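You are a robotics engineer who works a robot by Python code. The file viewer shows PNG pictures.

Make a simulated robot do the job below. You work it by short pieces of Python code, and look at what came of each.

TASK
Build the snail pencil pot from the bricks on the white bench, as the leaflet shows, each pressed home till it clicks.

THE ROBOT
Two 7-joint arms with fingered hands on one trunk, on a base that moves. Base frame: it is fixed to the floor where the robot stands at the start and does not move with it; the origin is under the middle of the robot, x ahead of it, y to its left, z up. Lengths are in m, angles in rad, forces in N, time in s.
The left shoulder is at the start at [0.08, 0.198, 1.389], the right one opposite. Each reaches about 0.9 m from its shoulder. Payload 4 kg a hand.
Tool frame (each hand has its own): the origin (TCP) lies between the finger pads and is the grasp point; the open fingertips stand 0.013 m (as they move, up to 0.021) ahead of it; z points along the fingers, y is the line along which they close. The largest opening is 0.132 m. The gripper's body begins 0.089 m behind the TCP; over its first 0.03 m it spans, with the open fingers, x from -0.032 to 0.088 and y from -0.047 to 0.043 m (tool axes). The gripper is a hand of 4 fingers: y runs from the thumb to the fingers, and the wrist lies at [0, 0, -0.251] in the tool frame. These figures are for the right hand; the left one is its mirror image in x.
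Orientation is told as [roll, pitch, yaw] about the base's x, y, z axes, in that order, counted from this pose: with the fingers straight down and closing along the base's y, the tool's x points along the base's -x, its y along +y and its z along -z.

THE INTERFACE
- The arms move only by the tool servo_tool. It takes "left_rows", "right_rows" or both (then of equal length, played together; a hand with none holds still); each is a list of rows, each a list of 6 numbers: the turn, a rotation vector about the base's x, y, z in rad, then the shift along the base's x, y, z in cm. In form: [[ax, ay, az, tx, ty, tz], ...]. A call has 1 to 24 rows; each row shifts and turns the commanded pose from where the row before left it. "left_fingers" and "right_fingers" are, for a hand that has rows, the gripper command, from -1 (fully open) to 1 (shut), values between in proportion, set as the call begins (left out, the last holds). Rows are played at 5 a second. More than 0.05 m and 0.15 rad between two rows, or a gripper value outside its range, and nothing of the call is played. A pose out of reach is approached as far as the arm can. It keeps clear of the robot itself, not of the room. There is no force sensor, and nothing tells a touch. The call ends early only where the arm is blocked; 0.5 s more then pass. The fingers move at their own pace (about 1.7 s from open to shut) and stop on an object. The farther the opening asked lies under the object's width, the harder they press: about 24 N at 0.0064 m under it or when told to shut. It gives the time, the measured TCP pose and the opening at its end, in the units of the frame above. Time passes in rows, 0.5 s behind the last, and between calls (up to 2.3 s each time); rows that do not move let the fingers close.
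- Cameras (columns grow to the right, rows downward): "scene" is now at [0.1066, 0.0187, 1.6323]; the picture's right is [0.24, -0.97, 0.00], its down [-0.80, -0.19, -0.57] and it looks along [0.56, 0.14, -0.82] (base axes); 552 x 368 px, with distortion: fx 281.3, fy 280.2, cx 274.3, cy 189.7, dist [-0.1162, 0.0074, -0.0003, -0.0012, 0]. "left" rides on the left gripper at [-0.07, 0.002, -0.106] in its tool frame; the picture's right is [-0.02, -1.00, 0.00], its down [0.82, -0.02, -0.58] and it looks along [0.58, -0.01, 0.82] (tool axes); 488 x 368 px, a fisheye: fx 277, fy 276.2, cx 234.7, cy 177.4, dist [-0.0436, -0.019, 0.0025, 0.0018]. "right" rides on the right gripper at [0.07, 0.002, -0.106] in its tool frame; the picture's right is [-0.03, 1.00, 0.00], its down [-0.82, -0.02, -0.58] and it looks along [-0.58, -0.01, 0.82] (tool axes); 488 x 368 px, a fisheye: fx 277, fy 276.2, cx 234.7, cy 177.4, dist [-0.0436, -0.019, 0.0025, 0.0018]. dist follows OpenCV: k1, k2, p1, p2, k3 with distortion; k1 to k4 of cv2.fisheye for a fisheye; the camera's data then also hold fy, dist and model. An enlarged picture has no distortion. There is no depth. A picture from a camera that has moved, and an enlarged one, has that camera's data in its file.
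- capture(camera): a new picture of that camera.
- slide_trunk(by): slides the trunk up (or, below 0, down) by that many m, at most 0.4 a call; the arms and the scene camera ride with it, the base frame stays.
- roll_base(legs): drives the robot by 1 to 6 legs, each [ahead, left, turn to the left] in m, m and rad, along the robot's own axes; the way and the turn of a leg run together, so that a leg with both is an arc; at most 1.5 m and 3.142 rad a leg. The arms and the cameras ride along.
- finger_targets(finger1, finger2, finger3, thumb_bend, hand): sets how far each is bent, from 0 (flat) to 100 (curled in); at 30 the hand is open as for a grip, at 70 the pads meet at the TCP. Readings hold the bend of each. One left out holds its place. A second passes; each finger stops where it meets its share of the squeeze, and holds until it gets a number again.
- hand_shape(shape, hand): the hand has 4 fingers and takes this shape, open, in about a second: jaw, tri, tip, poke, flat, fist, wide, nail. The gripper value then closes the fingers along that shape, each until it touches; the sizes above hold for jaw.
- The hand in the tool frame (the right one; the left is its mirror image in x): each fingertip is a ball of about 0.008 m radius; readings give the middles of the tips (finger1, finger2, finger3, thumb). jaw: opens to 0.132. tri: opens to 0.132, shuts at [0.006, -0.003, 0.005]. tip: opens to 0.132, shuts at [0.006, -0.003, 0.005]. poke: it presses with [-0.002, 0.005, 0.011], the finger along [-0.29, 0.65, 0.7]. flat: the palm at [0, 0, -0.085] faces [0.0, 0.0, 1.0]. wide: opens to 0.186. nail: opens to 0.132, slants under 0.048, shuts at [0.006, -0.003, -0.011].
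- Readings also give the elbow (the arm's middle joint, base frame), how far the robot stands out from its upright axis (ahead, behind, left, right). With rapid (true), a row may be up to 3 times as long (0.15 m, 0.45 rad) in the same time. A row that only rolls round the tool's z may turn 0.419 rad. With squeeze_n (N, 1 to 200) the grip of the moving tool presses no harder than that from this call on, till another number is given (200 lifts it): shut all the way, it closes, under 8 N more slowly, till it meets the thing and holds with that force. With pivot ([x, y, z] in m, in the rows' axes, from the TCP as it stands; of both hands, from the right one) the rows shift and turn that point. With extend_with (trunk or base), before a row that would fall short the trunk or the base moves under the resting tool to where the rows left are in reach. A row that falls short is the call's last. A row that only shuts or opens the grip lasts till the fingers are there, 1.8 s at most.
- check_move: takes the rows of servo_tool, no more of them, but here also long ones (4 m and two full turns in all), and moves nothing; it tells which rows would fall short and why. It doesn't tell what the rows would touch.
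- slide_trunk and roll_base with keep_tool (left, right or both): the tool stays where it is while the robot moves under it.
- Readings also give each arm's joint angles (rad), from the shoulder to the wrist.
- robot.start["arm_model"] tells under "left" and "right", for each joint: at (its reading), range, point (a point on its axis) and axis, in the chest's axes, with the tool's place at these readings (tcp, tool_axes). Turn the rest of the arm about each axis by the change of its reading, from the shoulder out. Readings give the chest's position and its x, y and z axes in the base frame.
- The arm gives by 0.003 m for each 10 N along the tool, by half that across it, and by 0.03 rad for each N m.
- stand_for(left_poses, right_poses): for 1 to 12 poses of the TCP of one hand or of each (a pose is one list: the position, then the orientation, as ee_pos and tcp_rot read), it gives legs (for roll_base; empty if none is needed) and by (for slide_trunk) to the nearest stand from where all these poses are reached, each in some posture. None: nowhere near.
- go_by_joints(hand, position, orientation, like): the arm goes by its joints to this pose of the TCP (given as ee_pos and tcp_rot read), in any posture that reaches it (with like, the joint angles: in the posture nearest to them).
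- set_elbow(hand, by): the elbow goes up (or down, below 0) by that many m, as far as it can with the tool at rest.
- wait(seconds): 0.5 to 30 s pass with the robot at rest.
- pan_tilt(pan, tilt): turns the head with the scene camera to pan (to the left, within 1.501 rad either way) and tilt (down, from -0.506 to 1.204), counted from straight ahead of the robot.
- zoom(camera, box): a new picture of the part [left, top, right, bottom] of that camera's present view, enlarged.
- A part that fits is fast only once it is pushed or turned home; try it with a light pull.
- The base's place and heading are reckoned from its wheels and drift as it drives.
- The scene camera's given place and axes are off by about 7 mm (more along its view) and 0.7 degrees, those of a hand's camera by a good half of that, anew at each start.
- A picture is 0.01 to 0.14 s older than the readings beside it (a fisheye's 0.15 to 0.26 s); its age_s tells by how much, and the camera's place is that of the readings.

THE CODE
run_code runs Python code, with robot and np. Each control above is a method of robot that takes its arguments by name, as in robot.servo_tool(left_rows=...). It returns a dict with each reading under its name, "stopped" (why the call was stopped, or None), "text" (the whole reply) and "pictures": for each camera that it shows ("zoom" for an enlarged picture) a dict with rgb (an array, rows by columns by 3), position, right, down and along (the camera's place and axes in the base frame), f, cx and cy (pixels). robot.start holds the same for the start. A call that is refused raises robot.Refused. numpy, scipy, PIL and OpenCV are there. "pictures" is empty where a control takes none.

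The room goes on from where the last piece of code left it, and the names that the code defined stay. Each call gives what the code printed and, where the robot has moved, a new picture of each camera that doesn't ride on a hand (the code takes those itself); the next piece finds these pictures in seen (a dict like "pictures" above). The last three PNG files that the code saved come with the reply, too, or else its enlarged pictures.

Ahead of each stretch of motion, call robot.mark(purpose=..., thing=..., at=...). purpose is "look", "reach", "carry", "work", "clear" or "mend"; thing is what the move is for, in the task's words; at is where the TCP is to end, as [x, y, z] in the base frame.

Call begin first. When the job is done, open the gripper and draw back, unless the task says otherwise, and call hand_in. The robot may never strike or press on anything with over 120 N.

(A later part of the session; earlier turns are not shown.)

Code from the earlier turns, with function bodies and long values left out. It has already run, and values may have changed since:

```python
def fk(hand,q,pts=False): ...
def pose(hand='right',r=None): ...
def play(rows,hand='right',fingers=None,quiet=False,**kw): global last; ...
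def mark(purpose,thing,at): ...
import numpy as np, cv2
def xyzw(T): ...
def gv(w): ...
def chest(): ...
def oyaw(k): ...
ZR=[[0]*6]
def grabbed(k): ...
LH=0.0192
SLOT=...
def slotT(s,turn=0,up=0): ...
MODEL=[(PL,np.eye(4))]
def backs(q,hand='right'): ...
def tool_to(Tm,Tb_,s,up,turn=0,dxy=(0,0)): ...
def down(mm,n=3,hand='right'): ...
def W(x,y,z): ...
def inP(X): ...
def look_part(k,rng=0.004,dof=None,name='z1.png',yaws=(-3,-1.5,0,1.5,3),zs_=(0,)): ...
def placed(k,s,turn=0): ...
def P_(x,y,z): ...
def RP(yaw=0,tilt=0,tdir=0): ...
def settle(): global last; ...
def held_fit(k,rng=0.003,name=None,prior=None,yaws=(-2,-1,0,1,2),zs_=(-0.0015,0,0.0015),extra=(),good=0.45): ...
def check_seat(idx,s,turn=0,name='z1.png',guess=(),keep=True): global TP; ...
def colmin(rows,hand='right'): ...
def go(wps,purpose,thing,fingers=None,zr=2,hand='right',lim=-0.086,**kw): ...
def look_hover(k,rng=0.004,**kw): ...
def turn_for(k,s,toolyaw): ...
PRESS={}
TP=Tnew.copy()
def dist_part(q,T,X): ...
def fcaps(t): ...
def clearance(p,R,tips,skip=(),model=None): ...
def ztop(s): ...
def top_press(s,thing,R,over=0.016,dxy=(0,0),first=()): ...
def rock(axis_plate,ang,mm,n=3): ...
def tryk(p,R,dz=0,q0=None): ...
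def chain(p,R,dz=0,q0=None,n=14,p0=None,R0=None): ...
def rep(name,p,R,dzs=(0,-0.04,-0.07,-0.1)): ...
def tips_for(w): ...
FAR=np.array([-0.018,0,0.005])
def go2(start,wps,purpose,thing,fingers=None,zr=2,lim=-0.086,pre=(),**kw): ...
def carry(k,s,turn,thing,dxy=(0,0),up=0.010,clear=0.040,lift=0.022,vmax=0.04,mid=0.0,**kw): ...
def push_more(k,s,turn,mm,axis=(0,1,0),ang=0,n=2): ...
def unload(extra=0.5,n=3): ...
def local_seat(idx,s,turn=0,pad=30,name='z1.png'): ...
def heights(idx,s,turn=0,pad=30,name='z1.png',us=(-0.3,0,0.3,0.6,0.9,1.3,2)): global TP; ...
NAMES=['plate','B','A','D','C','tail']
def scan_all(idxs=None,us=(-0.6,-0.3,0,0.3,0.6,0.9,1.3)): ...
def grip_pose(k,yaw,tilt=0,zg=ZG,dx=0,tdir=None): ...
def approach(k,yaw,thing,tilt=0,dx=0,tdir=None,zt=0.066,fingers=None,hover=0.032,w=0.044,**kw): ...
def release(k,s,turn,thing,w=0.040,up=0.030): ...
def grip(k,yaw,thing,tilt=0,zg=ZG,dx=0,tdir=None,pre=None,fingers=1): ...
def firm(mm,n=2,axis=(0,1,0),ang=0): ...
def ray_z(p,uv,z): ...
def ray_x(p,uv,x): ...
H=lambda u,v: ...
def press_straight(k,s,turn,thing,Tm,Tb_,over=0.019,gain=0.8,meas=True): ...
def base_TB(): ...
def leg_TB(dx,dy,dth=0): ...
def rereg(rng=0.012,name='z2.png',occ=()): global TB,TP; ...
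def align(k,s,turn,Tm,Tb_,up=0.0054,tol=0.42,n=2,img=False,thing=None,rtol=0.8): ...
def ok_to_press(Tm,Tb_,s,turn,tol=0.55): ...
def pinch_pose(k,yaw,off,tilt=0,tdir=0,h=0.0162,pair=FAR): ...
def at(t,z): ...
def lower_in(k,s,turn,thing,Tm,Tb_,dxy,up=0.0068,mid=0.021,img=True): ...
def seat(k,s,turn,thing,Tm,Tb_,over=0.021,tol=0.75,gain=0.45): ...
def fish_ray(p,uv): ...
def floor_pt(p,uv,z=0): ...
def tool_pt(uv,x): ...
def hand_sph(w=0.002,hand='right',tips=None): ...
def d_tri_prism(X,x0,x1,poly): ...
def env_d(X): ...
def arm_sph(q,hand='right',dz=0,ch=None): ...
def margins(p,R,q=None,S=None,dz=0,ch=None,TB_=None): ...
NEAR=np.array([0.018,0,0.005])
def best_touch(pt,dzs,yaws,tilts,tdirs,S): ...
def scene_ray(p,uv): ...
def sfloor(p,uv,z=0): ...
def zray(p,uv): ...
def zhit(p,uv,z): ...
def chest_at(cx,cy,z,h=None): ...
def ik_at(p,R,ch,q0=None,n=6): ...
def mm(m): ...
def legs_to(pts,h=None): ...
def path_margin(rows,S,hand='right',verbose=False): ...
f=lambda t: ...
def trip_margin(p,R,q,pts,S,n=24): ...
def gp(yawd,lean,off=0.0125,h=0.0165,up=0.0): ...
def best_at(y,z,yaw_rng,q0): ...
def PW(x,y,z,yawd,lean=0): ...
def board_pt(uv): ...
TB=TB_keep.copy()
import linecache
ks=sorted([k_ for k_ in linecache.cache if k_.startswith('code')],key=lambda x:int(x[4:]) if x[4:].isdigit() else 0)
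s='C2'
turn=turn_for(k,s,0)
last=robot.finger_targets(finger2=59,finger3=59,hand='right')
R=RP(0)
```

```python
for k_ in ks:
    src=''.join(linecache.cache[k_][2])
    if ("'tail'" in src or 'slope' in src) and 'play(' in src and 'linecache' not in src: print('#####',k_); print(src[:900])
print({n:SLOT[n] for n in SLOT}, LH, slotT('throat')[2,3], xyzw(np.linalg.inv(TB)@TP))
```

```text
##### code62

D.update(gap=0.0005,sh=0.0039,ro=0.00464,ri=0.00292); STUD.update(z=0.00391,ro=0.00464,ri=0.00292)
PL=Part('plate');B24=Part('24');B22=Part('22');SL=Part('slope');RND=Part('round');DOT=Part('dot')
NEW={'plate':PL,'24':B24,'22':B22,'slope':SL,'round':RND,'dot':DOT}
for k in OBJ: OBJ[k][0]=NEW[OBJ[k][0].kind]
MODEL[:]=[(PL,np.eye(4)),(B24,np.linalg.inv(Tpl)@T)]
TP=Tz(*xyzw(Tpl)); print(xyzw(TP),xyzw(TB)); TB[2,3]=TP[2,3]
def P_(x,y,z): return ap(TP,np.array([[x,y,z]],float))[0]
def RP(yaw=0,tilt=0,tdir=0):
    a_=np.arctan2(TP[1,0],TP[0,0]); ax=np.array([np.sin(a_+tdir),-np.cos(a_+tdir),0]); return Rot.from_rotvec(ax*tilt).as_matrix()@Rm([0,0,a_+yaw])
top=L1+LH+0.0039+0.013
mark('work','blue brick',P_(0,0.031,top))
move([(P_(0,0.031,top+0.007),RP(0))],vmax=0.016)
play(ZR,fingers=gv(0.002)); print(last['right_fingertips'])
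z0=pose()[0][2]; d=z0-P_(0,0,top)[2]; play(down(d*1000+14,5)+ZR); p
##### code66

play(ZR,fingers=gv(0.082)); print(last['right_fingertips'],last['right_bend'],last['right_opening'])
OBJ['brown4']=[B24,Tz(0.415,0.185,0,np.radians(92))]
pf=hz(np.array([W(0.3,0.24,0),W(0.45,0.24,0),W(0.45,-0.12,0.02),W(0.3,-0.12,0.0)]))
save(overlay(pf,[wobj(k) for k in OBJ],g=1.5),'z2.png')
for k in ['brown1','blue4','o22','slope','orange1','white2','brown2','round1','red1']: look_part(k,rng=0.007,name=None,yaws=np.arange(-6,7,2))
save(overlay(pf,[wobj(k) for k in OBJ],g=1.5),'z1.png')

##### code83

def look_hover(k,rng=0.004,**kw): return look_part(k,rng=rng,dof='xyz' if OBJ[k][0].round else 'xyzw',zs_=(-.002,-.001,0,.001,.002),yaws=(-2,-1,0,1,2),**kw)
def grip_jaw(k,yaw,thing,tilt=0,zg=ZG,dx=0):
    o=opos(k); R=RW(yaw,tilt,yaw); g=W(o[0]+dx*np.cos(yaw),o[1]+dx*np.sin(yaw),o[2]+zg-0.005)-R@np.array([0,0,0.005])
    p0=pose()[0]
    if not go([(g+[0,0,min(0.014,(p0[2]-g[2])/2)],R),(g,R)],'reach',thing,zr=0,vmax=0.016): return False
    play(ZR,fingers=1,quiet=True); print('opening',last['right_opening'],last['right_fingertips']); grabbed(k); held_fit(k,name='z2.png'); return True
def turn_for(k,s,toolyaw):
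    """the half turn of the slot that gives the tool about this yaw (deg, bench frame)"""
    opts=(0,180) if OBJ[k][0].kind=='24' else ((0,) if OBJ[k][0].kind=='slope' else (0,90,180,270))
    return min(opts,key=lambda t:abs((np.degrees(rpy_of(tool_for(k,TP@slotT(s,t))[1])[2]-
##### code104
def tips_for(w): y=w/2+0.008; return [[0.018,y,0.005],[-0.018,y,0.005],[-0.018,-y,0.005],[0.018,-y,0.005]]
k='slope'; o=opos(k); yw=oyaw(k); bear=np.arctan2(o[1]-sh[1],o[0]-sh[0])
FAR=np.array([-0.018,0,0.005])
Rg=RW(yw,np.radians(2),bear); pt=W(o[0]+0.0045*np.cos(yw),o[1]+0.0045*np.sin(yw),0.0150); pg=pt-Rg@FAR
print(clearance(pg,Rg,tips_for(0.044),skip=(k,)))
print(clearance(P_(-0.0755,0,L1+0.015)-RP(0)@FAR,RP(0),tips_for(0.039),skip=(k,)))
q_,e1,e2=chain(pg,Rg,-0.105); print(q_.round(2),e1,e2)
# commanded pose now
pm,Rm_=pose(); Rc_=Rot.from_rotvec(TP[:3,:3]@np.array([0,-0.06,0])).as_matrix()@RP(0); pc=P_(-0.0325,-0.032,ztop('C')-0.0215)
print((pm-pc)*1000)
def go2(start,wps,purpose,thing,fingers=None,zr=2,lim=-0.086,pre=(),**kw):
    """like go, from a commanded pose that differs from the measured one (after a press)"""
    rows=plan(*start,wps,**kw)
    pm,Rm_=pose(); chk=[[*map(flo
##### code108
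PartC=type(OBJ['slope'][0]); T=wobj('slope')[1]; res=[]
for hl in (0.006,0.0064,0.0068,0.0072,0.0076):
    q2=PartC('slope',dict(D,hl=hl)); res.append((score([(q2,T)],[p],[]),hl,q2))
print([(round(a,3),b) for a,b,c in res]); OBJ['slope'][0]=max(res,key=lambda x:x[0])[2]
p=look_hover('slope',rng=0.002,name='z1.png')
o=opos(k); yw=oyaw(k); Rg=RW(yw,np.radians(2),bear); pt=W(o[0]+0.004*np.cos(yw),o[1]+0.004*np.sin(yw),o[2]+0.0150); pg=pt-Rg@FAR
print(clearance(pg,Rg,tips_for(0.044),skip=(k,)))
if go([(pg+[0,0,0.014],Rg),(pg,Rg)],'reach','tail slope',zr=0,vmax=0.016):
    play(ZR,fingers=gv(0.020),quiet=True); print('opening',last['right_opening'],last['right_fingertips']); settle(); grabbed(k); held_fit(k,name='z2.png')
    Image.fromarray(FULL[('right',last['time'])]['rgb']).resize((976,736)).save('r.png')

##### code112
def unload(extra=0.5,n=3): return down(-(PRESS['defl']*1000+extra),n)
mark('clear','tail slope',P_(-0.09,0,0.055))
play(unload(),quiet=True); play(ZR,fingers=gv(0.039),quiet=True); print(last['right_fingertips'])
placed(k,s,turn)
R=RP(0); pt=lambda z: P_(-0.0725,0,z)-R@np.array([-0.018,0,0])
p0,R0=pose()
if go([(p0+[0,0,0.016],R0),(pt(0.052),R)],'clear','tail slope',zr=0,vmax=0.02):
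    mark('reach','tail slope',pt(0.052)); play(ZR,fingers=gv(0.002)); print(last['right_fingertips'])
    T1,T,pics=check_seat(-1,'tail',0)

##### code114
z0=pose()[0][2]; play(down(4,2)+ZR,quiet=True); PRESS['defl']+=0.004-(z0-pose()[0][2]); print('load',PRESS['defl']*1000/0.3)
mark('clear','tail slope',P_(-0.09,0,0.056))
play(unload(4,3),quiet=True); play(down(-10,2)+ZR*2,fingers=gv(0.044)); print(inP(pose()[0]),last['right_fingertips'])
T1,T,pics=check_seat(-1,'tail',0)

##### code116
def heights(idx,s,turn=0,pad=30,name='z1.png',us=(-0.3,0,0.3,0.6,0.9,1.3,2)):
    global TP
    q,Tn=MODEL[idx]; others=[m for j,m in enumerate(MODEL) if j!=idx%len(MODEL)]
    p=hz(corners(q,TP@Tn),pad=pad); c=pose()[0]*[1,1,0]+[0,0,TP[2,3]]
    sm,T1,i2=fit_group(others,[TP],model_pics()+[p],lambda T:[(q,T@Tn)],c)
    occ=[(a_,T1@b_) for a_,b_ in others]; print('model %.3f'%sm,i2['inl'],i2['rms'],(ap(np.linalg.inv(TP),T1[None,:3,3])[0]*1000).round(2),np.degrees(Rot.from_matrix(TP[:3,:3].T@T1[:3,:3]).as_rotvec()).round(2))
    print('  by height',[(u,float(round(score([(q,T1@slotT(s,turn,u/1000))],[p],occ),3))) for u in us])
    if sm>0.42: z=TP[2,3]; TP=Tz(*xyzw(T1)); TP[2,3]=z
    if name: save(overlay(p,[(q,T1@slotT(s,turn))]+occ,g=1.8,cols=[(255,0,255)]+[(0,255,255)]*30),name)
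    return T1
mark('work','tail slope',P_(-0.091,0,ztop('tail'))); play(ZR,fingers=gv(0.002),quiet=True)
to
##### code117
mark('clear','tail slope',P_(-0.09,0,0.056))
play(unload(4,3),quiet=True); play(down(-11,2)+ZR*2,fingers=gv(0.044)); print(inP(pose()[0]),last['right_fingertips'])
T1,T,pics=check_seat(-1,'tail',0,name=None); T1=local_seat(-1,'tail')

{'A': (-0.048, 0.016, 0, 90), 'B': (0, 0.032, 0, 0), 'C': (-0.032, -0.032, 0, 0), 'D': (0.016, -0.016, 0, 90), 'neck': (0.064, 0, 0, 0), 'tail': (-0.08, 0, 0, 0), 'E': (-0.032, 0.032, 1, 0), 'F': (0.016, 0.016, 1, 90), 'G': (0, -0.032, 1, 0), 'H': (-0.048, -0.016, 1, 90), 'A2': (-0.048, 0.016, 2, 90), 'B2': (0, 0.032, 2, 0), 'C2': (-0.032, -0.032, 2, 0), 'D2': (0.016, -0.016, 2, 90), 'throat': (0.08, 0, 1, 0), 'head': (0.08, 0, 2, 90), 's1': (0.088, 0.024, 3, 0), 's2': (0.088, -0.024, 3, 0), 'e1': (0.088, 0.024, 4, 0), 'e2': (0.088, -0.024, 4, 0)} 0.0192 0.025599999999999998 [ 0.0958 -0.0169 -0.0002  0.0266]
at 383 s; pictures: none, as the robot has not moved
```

View /workdir/runs/start0/leaf.png

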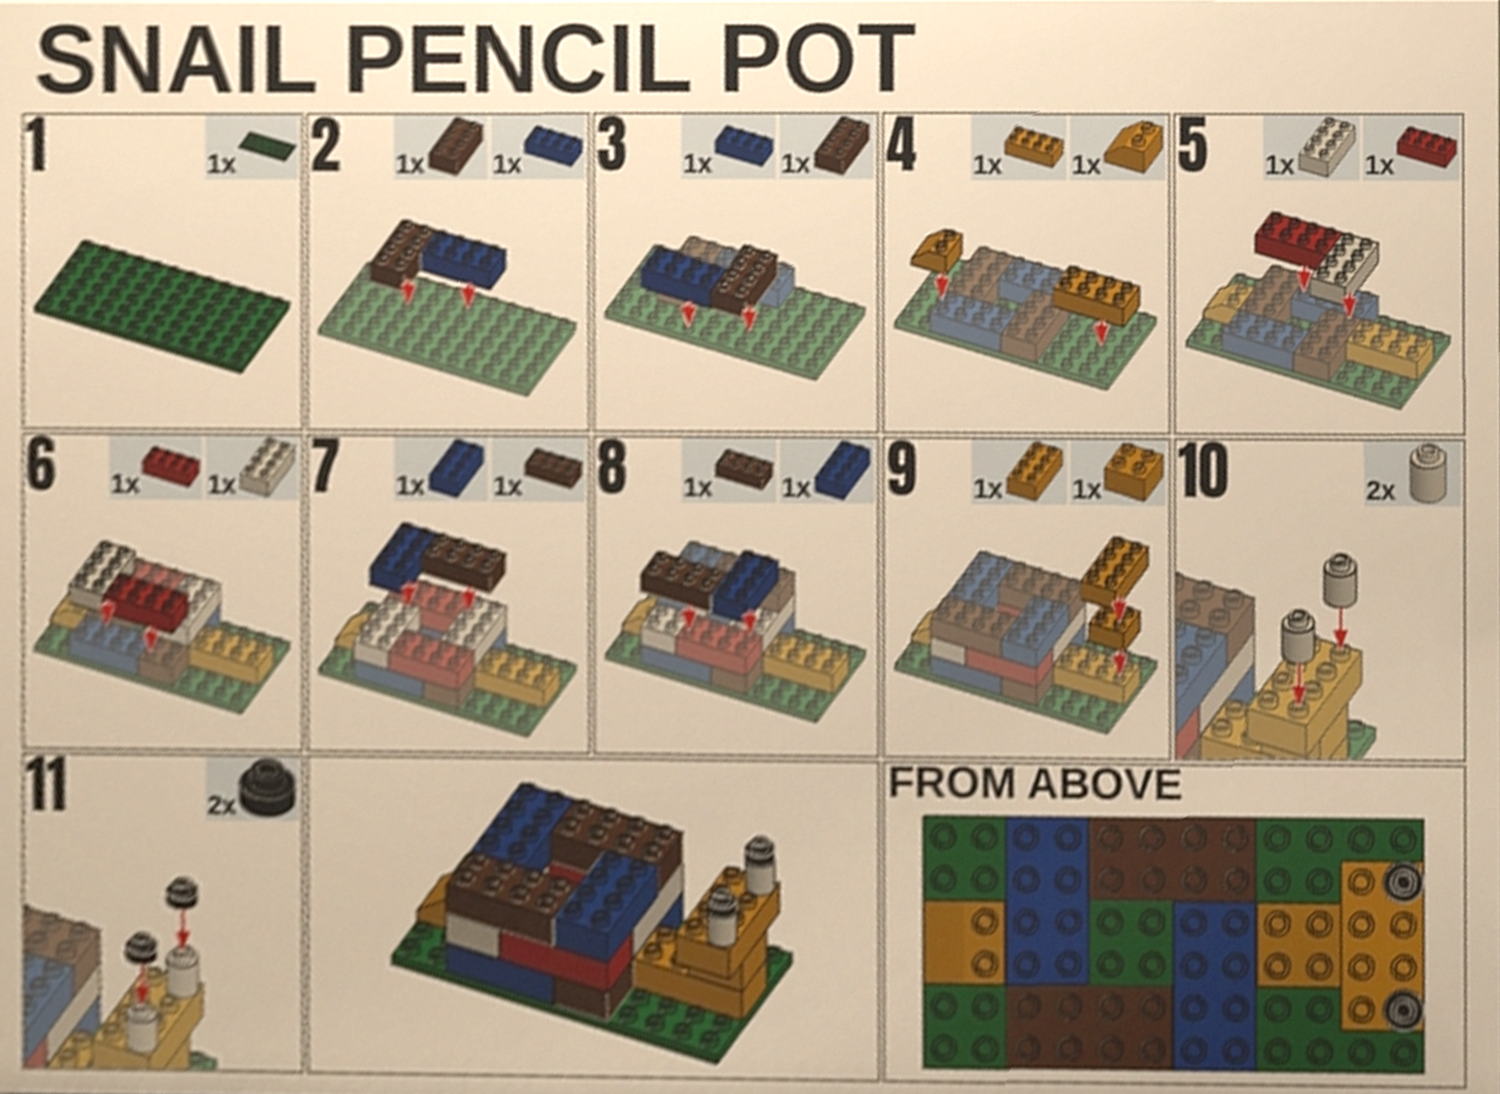

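View /workdir/runs/start0/p3.png

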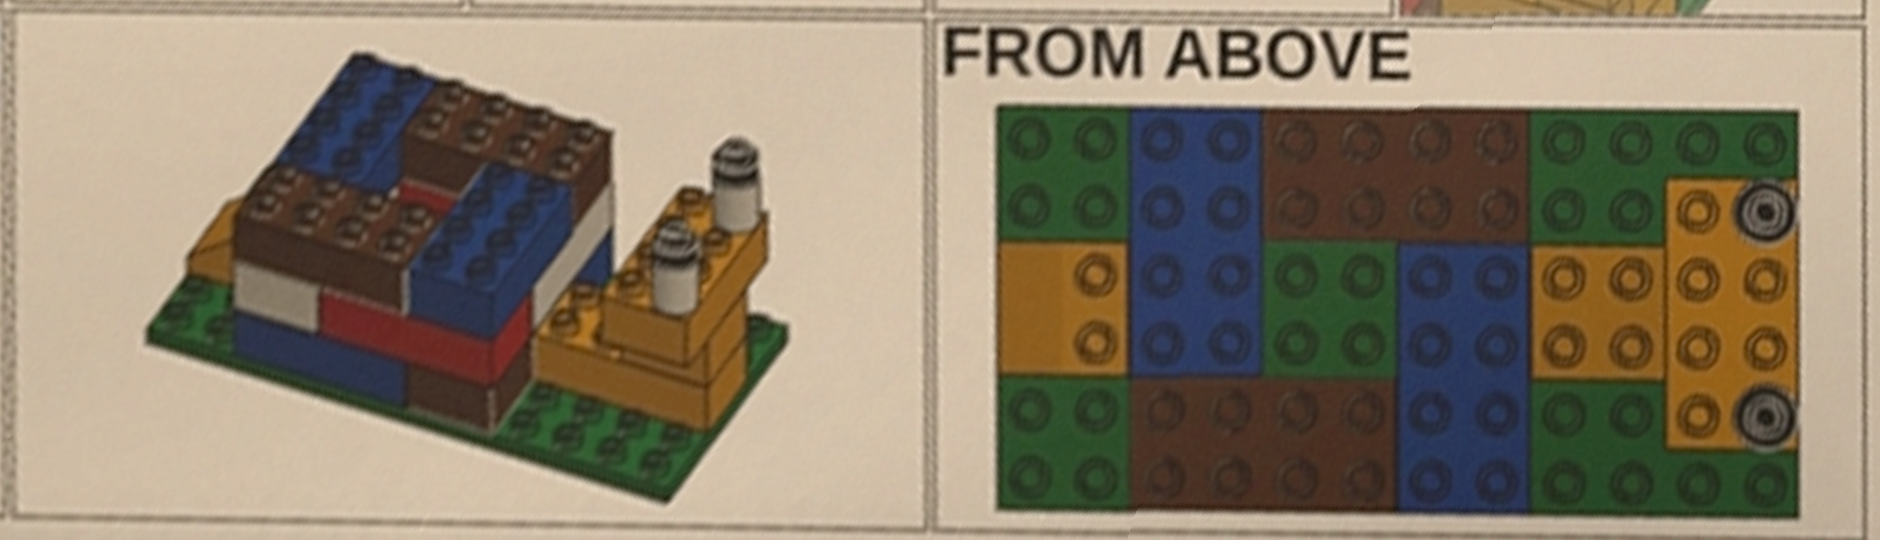

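```python
k='o22'; s='throat'; look_part(k,rng=0.008,name='z1.png')
yw=oyaw(k); ch,Rc=chest(); sh=inP(ch+Rc@fk('right',np.array(last['right_joint angles']),True)[2][1]); print('shoulder',sh)
for pair,nm in((NEAR,'near'),(FAR,'far')):
    pg,Rg=pinch_pose(k,yw,0,0,0,h=0.0162,pair=pair)
    for dz in(0,-0.06,-0.12):
        q_,e1,e2=chain(pg,Rg,dz); print(nm,dz,'pick',q_.round(2),round(e1,4),'col %.3f'%backs(q_)[2])
    print(clearance(pg,Rg,tips_for(0.044),skip=(k,)))
    pp=P_(0.08,0,slotT(s)[2,3]+0.0162)-RP(0)@pair
    for dz in(0,-0.06,-0.12):
        q_,e1,e2=chain(pp,RP(0),dz); print(nm,dz,'place',q_.round(2),round(e1,4),'col %.3f'%backs(q_)[2])
    print(clearance(pp,RP(0),tips_for(0.021),skip=(k,)),clearance(pp,RP(0),tips_for(0.044),skip=(k,)))
```

```text
o22 s 0.576 inl 0.8 moved [-0.67  1.41  0.    0.    0.    0.07] [ 0.2455 -0.059   0.      3.5714]
  free [ 0.89  1.97 -1.73  0.05  0.09  0.15]
shoulder [-0.2652  0.0377  0.5971]
near 0 pick [0.88 0.69 0.03 0.66 2.64 1.66 0.83] 0.0 col 0.058
near -0.06 pick [0.88 0.56 0.2  0.85 2.5  1.96 0.69] 0.0 col 0.047
near -0.12 pick [0.88 0.51 0.34 0.93 2.35 2.22 0.54] 0.0 col 0.042
[('f1', 'M6', np.float64(40.6)), ('f2', 'M6', np.float64(76.2)), ('f3', 'dot2', np.float64(35.5)), ('th', 'dot2', np.float64(22.6))]
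near 0 place [0.81 0.23 0.3  1.12 2.46 2.04 0.75] 0.0 col 0.016
near -0.06 place [0.81 0.18 0.45 1.2  2.3  2.3  0.59] 0.0 col 0.010
near -0.12 place [0.81 0.14 0.64 1.19 2.1  2.57 0.39] 0.0 col 0.006
[('f1', 'M6', np.float64(6.9)), ('f2', 'M6', np.float64(18.1)), ('f3', 'M6', np.float64(18.1)), ('th', 'M6', np.float64(6.9))] [('f1', 'M6', np.float64(13.6)), ('f2', 'M6', np.float64(21.6)), ('f3', 'M6', np.float64(21.6)), ('th', 'M6', np.float64(13.6))]
far 0 pick [0.9  0.46 0.16 0.88 2.57 1.81 0.74] 0.0 col 0.036
far -0.06 pick [0.9  0.38 0.3  1.01 2.43 2.08 0.61] 0.0 col 0.028
far -0.12 pick [0.9  0.33 0.45 1.06 2.28 2.34 0.45] 0.0 col 0.024
[('f1', 'M6', np.float64(5.4)), ('f2', 'M6', np.float64(40.6)), ('f3', 'dot2', np.float64(22.6)), ('th', 'round1', np.float64(22.1))]
far 0 place [0.83 0.08 0.36 1.25 2.42 2.1  0.7 ] 0.0 col -0.001
far -0.06 place [0.83 0.03 0.52 1.31 2.25 2.37 0.53] 0.0 col -0.006
far -0.12 place [ 0.83 -0.03  0.74  1.27  2.04  2.64  0.32] 0.0 col -0.013
[('f1', 'M12', np.float64(0.7)), ('f2', 'M6', np.float64(6.9)), ('f3', 'M6', np.float64(6.9)), ('th', 'M13', np.float64(0.7))] [('f1', 'M12', np.float64(0.8)), ('f2', 'M6', np.float64(13.6)), ('f3', 'M6', np.float64(13.6)), ('th', 'M13', np.float64(0.7))]
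at 383 s; pictures: z1.png
```

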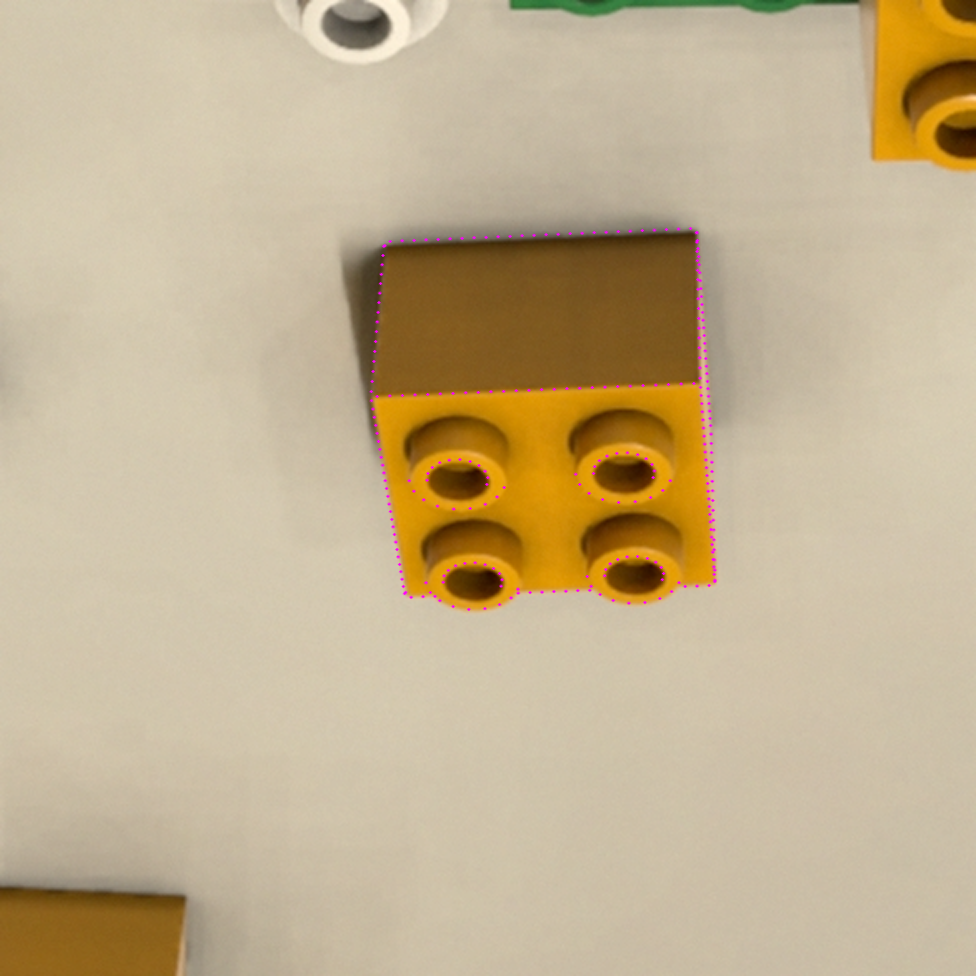

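```python
pg,Rg=pinch_pose(k,yw,0,0,0,h=0.0162,pair=NEAR); ph=pg+[0,0,0.030]; p0,R0=pose()
def at(f_,z): p=p0*(1-f_)+ph*f_; p[2]=W(0,0,z)[2]; return p
if go([(at(0.45,0.097),Rg),(at(0.85,0.072),Rg),(ph,Rg)],'reach','small orange brick'):
    look_hover(k)
```

```text
rows 6 col -0.030 ikerr 0.0000 every row is in reach
t 385.2 pos [0.8568, 0.241, 0.849] rot [0.002, -0.001, 1.177] open 0.0438 q [0.883, 0.602, 0.126, 0.789, 2.566, 1.833, 0.75] elbow [0.675, -0.0035, 1.156] chest [0.3671, -0.3157, 1.3955] stopped None
o22 s 0.526 inl 1.0 moved [-1.28  0.22 -1.34  0.    0.    0.17] [ 0.2451 -0.0577 -0.0013  3.7415]
  free [ 0.07 -0.01  0.12  0.26 -0.32  0.01]
at 385 s; pictures: scene, z1.png
```

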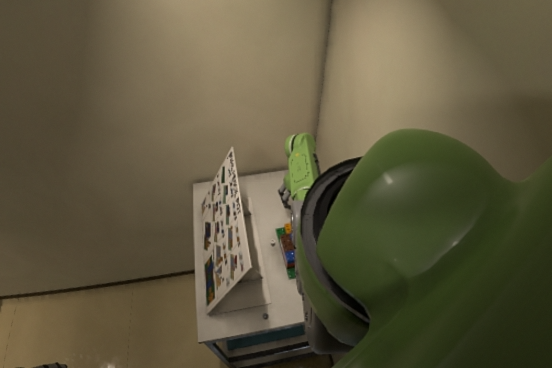

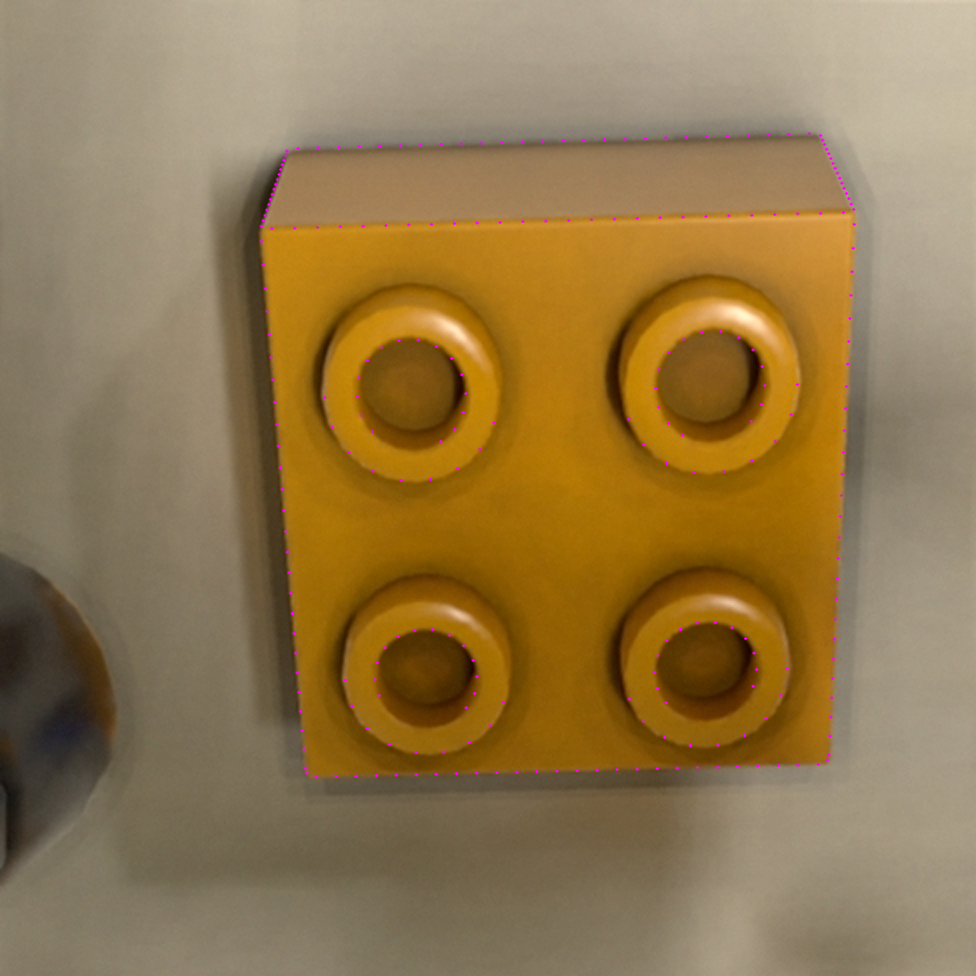

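```python
yw=oyaw(k); pg,Rg=pinch_pose(k,yw,0,0,0,h=0.0155,pair=NEAR)
if go([(pg+[0,0,0.014],Rg),(pg,Rg)],'reach','small orange brick',zr=0,vmax=0.016):
    play(ZR,fingers=gv(0.020),quiet=True); print('opening',last['right_opening'],last['right_fingertips']); settle(); print(last['right_fingertips']); grabbed(k); held_fit(k,name='z2.png')
```

```text
rows 2 col 0.054 ikerr 0.0000 every row is in reach
t 386.0 pos [0.8571, 0.2425, 0.8184] rot [0.0, -0.003, 1.177] open 0.0438 q [0.881, 0.679, 0.03, 0.686, 2.641, 1.667, 0.826] elbow [0.6807, 0.0017, 1.1606] chest [0.3675, -0.3153, 1.3955] stopped None
opening 0.0255 [[0.0181, 0.0197, 0.0056], [-0.0175, 0.0112, 0.002], [-0.0186, -0.0116, 0.0022], [0.0191, -0.0218, 0.0051]]
[[0.0181, 0.0197, 0.0056], [-0.0186, 0.0049, 0.0], [-0.0174, -0.0054, -0.0004], [0.0187, -0.0209, 0.0054]]
held o22 s 0.498 inl 0.99 rms 0.106 | in tool mm [18.   -0.24 17.79] tilt 1.13
at 388 s; pictures: scene, z2.png
```

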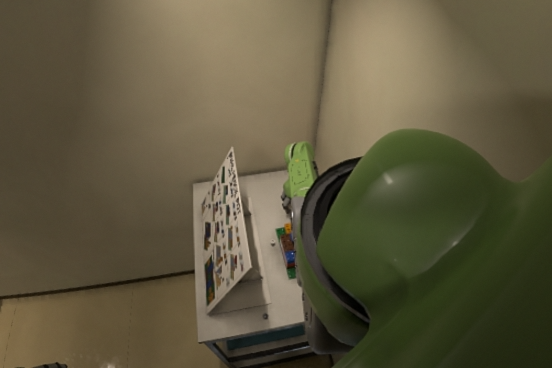

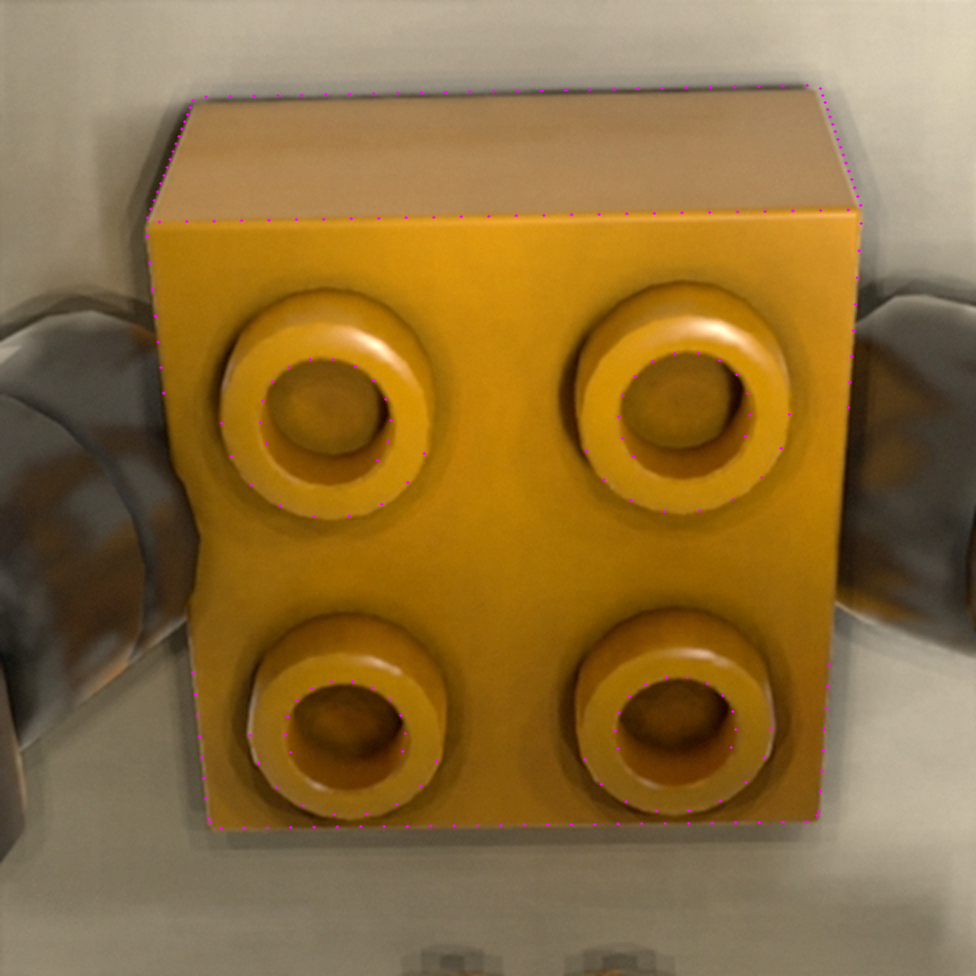

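```python
turn=turn_for(k,s,0); print(turn)
out=carry(k,s,turn,'small orange brick',dxy=(0,0),up=0.009,clear=0.022,lift=0.022,vmax=0.025)
if out: Tm,Tb_,pics=out
```

```text
0
[[0.264, -0.057, 0.041], [0.256, -0.051, 0.059], [0.232, -0.037, 0.07], [0.204, -0.02, 0.068], [0.193, -0.014, 0.062], [0.193, -0.014, 0.052]]
rows 7 col 0.013 ikerr 0.0000 every row is in reach
t 389.9 pos [0.7874, 0.1964, 0.8525] rot [-0.02, -0.014, 1.144] open 0.0221 q [0.808, 0.201, 0.323, 1.169, 2.429, 2.061, 0.738] elbow [0.6179, -0.0651, 1.1022] chest [0.3667, -0.3161, 1.3955] stopped None
held o22 s 0.644 inl 0.99 rms 0.086 | in tool mm [17.8  -0.5  18.92] tilt 0.67
model s 0.538 n 819 inl 0.95 rms 0.115 moved [-0.31  0.46  1.27] [0.08 0.13 0.04]
off slot (plate axes) mm,deg [-0.36 -1.32  7.79 -0.65 -0.49 -0.01]
at 390 s; pictures: scene, z1.png, z2.png
```

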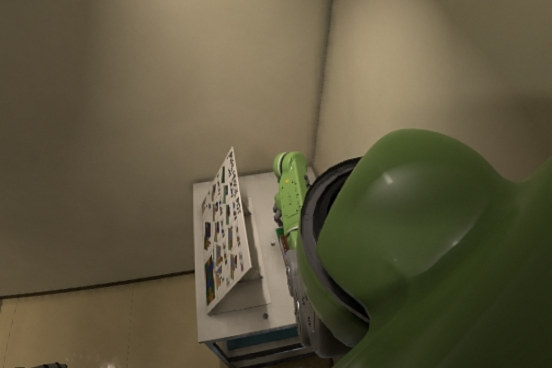

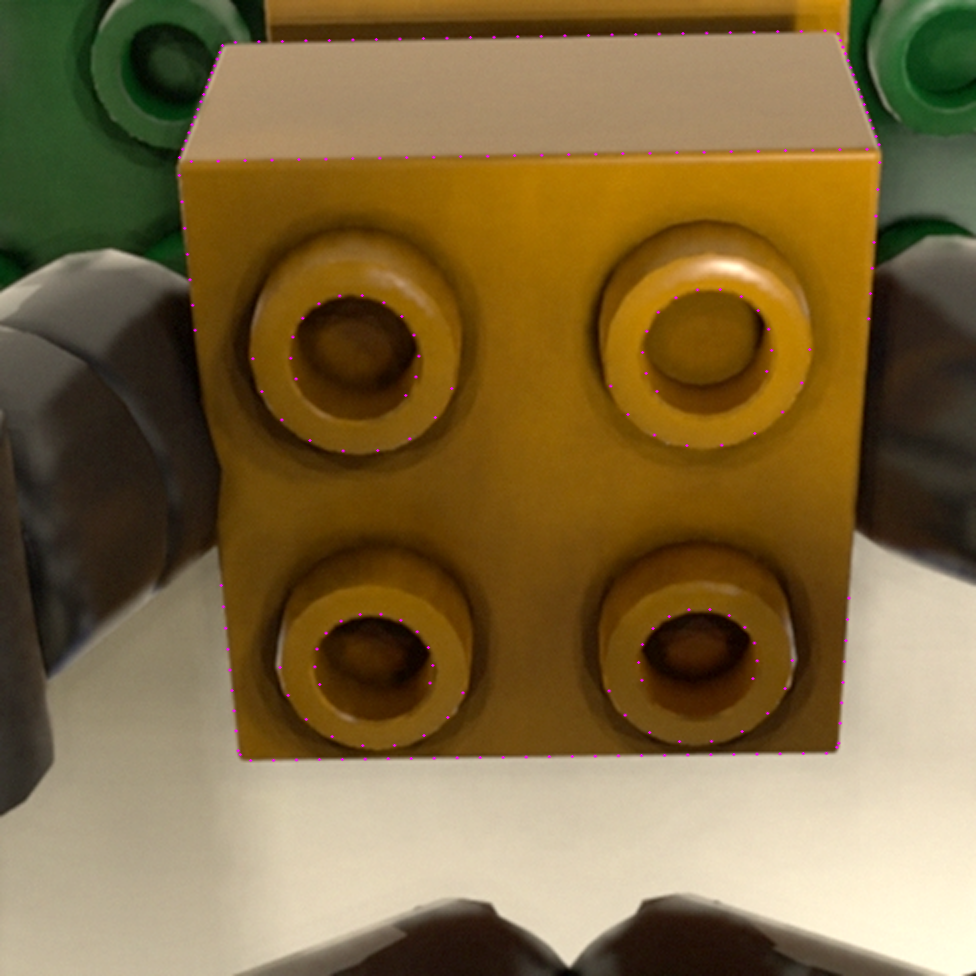

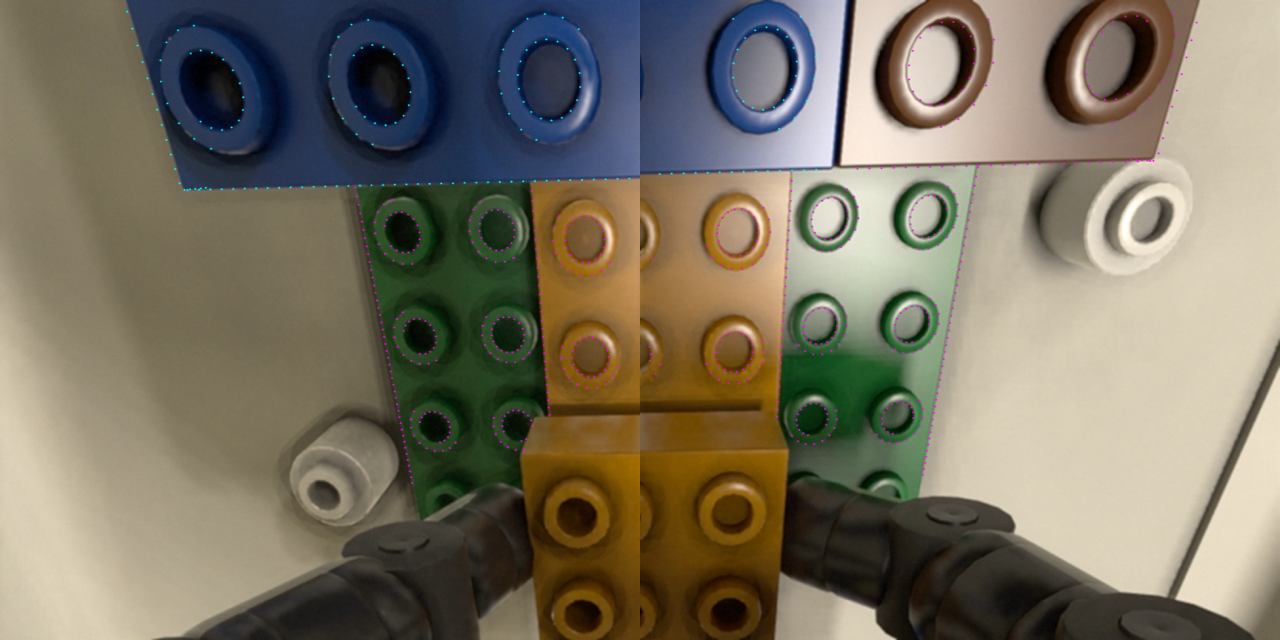

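```python
mark('carry','small orange brick',tool_to(Tm,Tb_,s,0.0054,turn,(0,0))[0])
Tm,Tb_=seat(k,s,turn,'small orange brick',Tm,Tb_,over=0.021)
```

```text
held o22 s 0.640 inl 0.99 rms 0.087 | in tool mm [17.86 -0.56 18.8 ] tilt 0.34
model s 0.535 n 808 inl 0.95 rms 0.11 moved [0.43 0.24 0.07] [0.05 0.18 0.01]
off slot (plate axes) mm,deg [ 0.16 -0.3   5.17 -0.24 -0.46 -0.07]
t 393.1 pos [0.7864, 0.198, 0.8371] rot [-0.023, -0.015, 1.143] open 0.0235 q [0.803, 0.243, 0.271, 1.119, 2.473, 1.976, 0.791] elbow [0.6213, -0.0627, 1.1022] chest [0.3632, -0.3184, 1.3964] stopped None
load about 49 N [[0.0186, 0.0186, 0.0032], [-0.0175, 0.0066, 0.0009], [-0.0177, -0.0049, 0.0007], [0.0188, -0.0217, 0.0047]]
held o22 s 0.305 inl 0.87 rms 0.128 | in tool mm [12.14  0.38 22.28] tilt 1.87
model s 0.526 n 805 inl 0.96 rms 0.115 moved [-0.83 -0.28  0.35] [ 0.17  0.16 -0.01]
off slot (plate axes) mm,deg [ 6.84  1.07 -9.95 -0.74 -1.94 -0.35]
  on studs: score 0.612 corner gaps mm [(64, -16, np.float64(0.15)), (64, 16, np.float64(-0.04)), (96, -16, np.float64(-0.05)), (96, 16, np.float64(-0.24))]
at 393 s; pictures: scene, z1.png, z2.png
```

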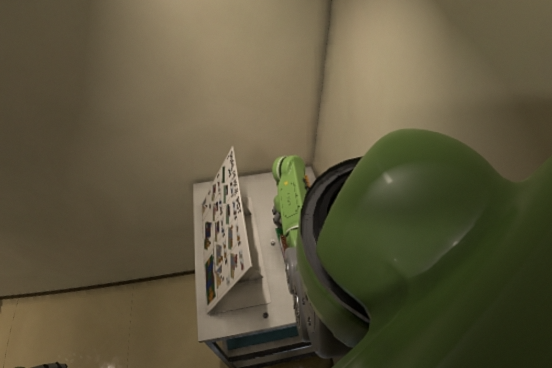

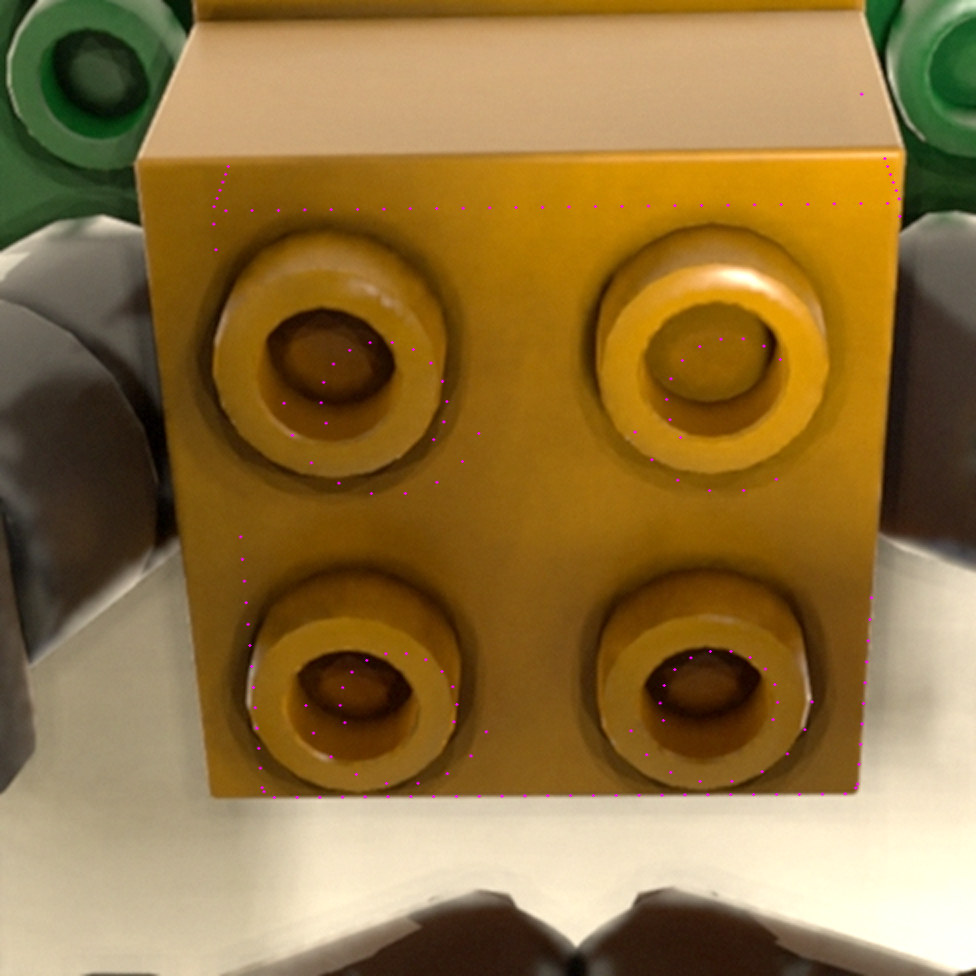

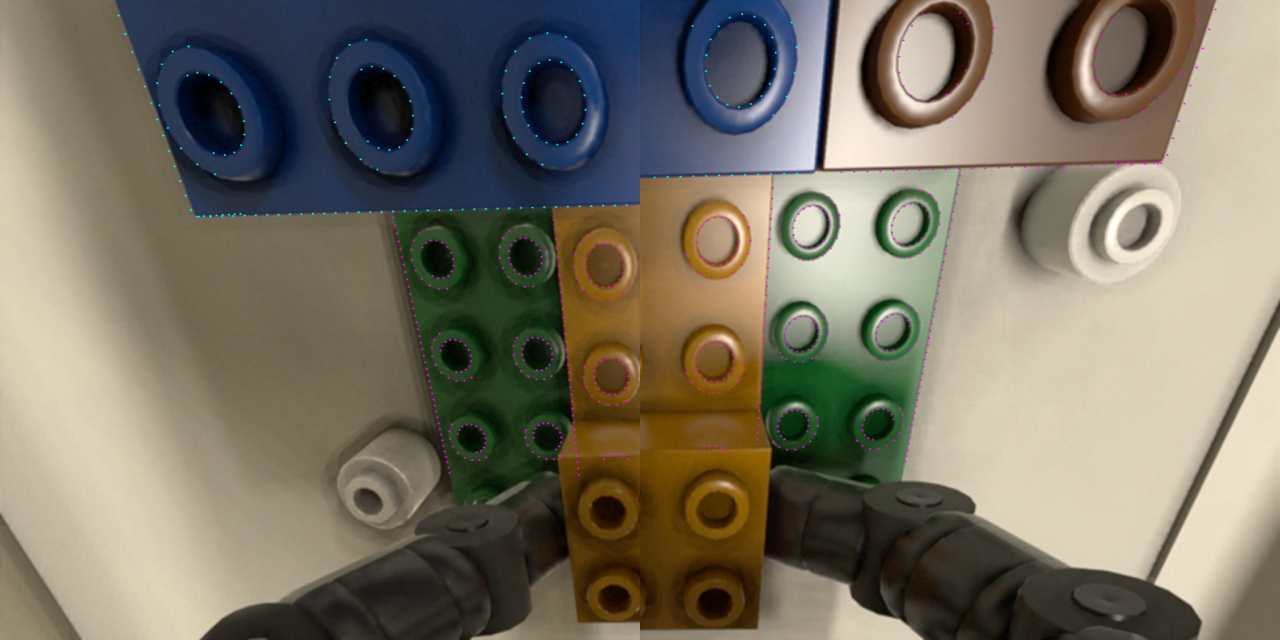

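```python
p0,R0=pose(); mark('clear','small orange brick',p0+[0,0,0.036])
play(unload(1.0,3),quiet=True); play(ZR,fingers=gv(0.044),quiet=True); t=np.array(last['right_fingertips']); print(t[:,1])
if min(abs(t[0,1]),abs(t[3,1]))<0.0245: settle(); print(np.array(last['right_fingertips'])[:,1])
placed(k,s,turn); NAMES.append(s)
play(down(-13,1)+down(-23,1)+ZR*2); print(inP(pose()[0]))
T1,T,pics=check_seat(-1,s,turn); local_seat(-1,s,turn,name='z2.png');
```

```text
[ 0.0288  0.0287 -0.0297 -0.0292]
t 396.8 pos [0.7865, 0.1972, 0.8755] rot [-0.02, -0.014, 1.145] open 0.044 q [0.806, 0.18, 0.379, 1.201, 2.372, 2.162, 0.681] elbow [0.6195, -0.0655, 1.1065] chest [0.3653, -0.3147, 1.3952] stopped None
[ 0.193  -0.0131  0.0764]
seat throat [-0.09  0.03 -0.41  0.12  0.83 -0.04] | score 0.604 nominal 0.567 | model 0.532 0.94 0.117 [-0.03 -0.68  0.69] [0.06 0.34 0.08]
  on studs: score 0.605 corner gaps mm [(64, -16, np.float64(-0.27)), (64, 16, np.float64(-0.25)), (96, -16, np.float64(-0.55)), (96, 16, np.float64(-0.53))]
local model 0.523 0.98 0.103 [-0.01 -0.01  0.77] [0.2  0.24 0.06]
  on studs: score 0.594 corner gaps mm [(64, -16, np.float64(-0.24)), (64, 16, np.float64(-0.36)), (96, -16, np.float64(-0.71)), (96, 16, np.float64(-0.84))]
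  by height [(-0.3, 0.547), (0, 0.542), (0.3, 0.534), (0.6, 0.502), (0.9, 0.449), (1.3, 0.386)]
at 397 s; pictures: scene, z1.png, z2.png
```

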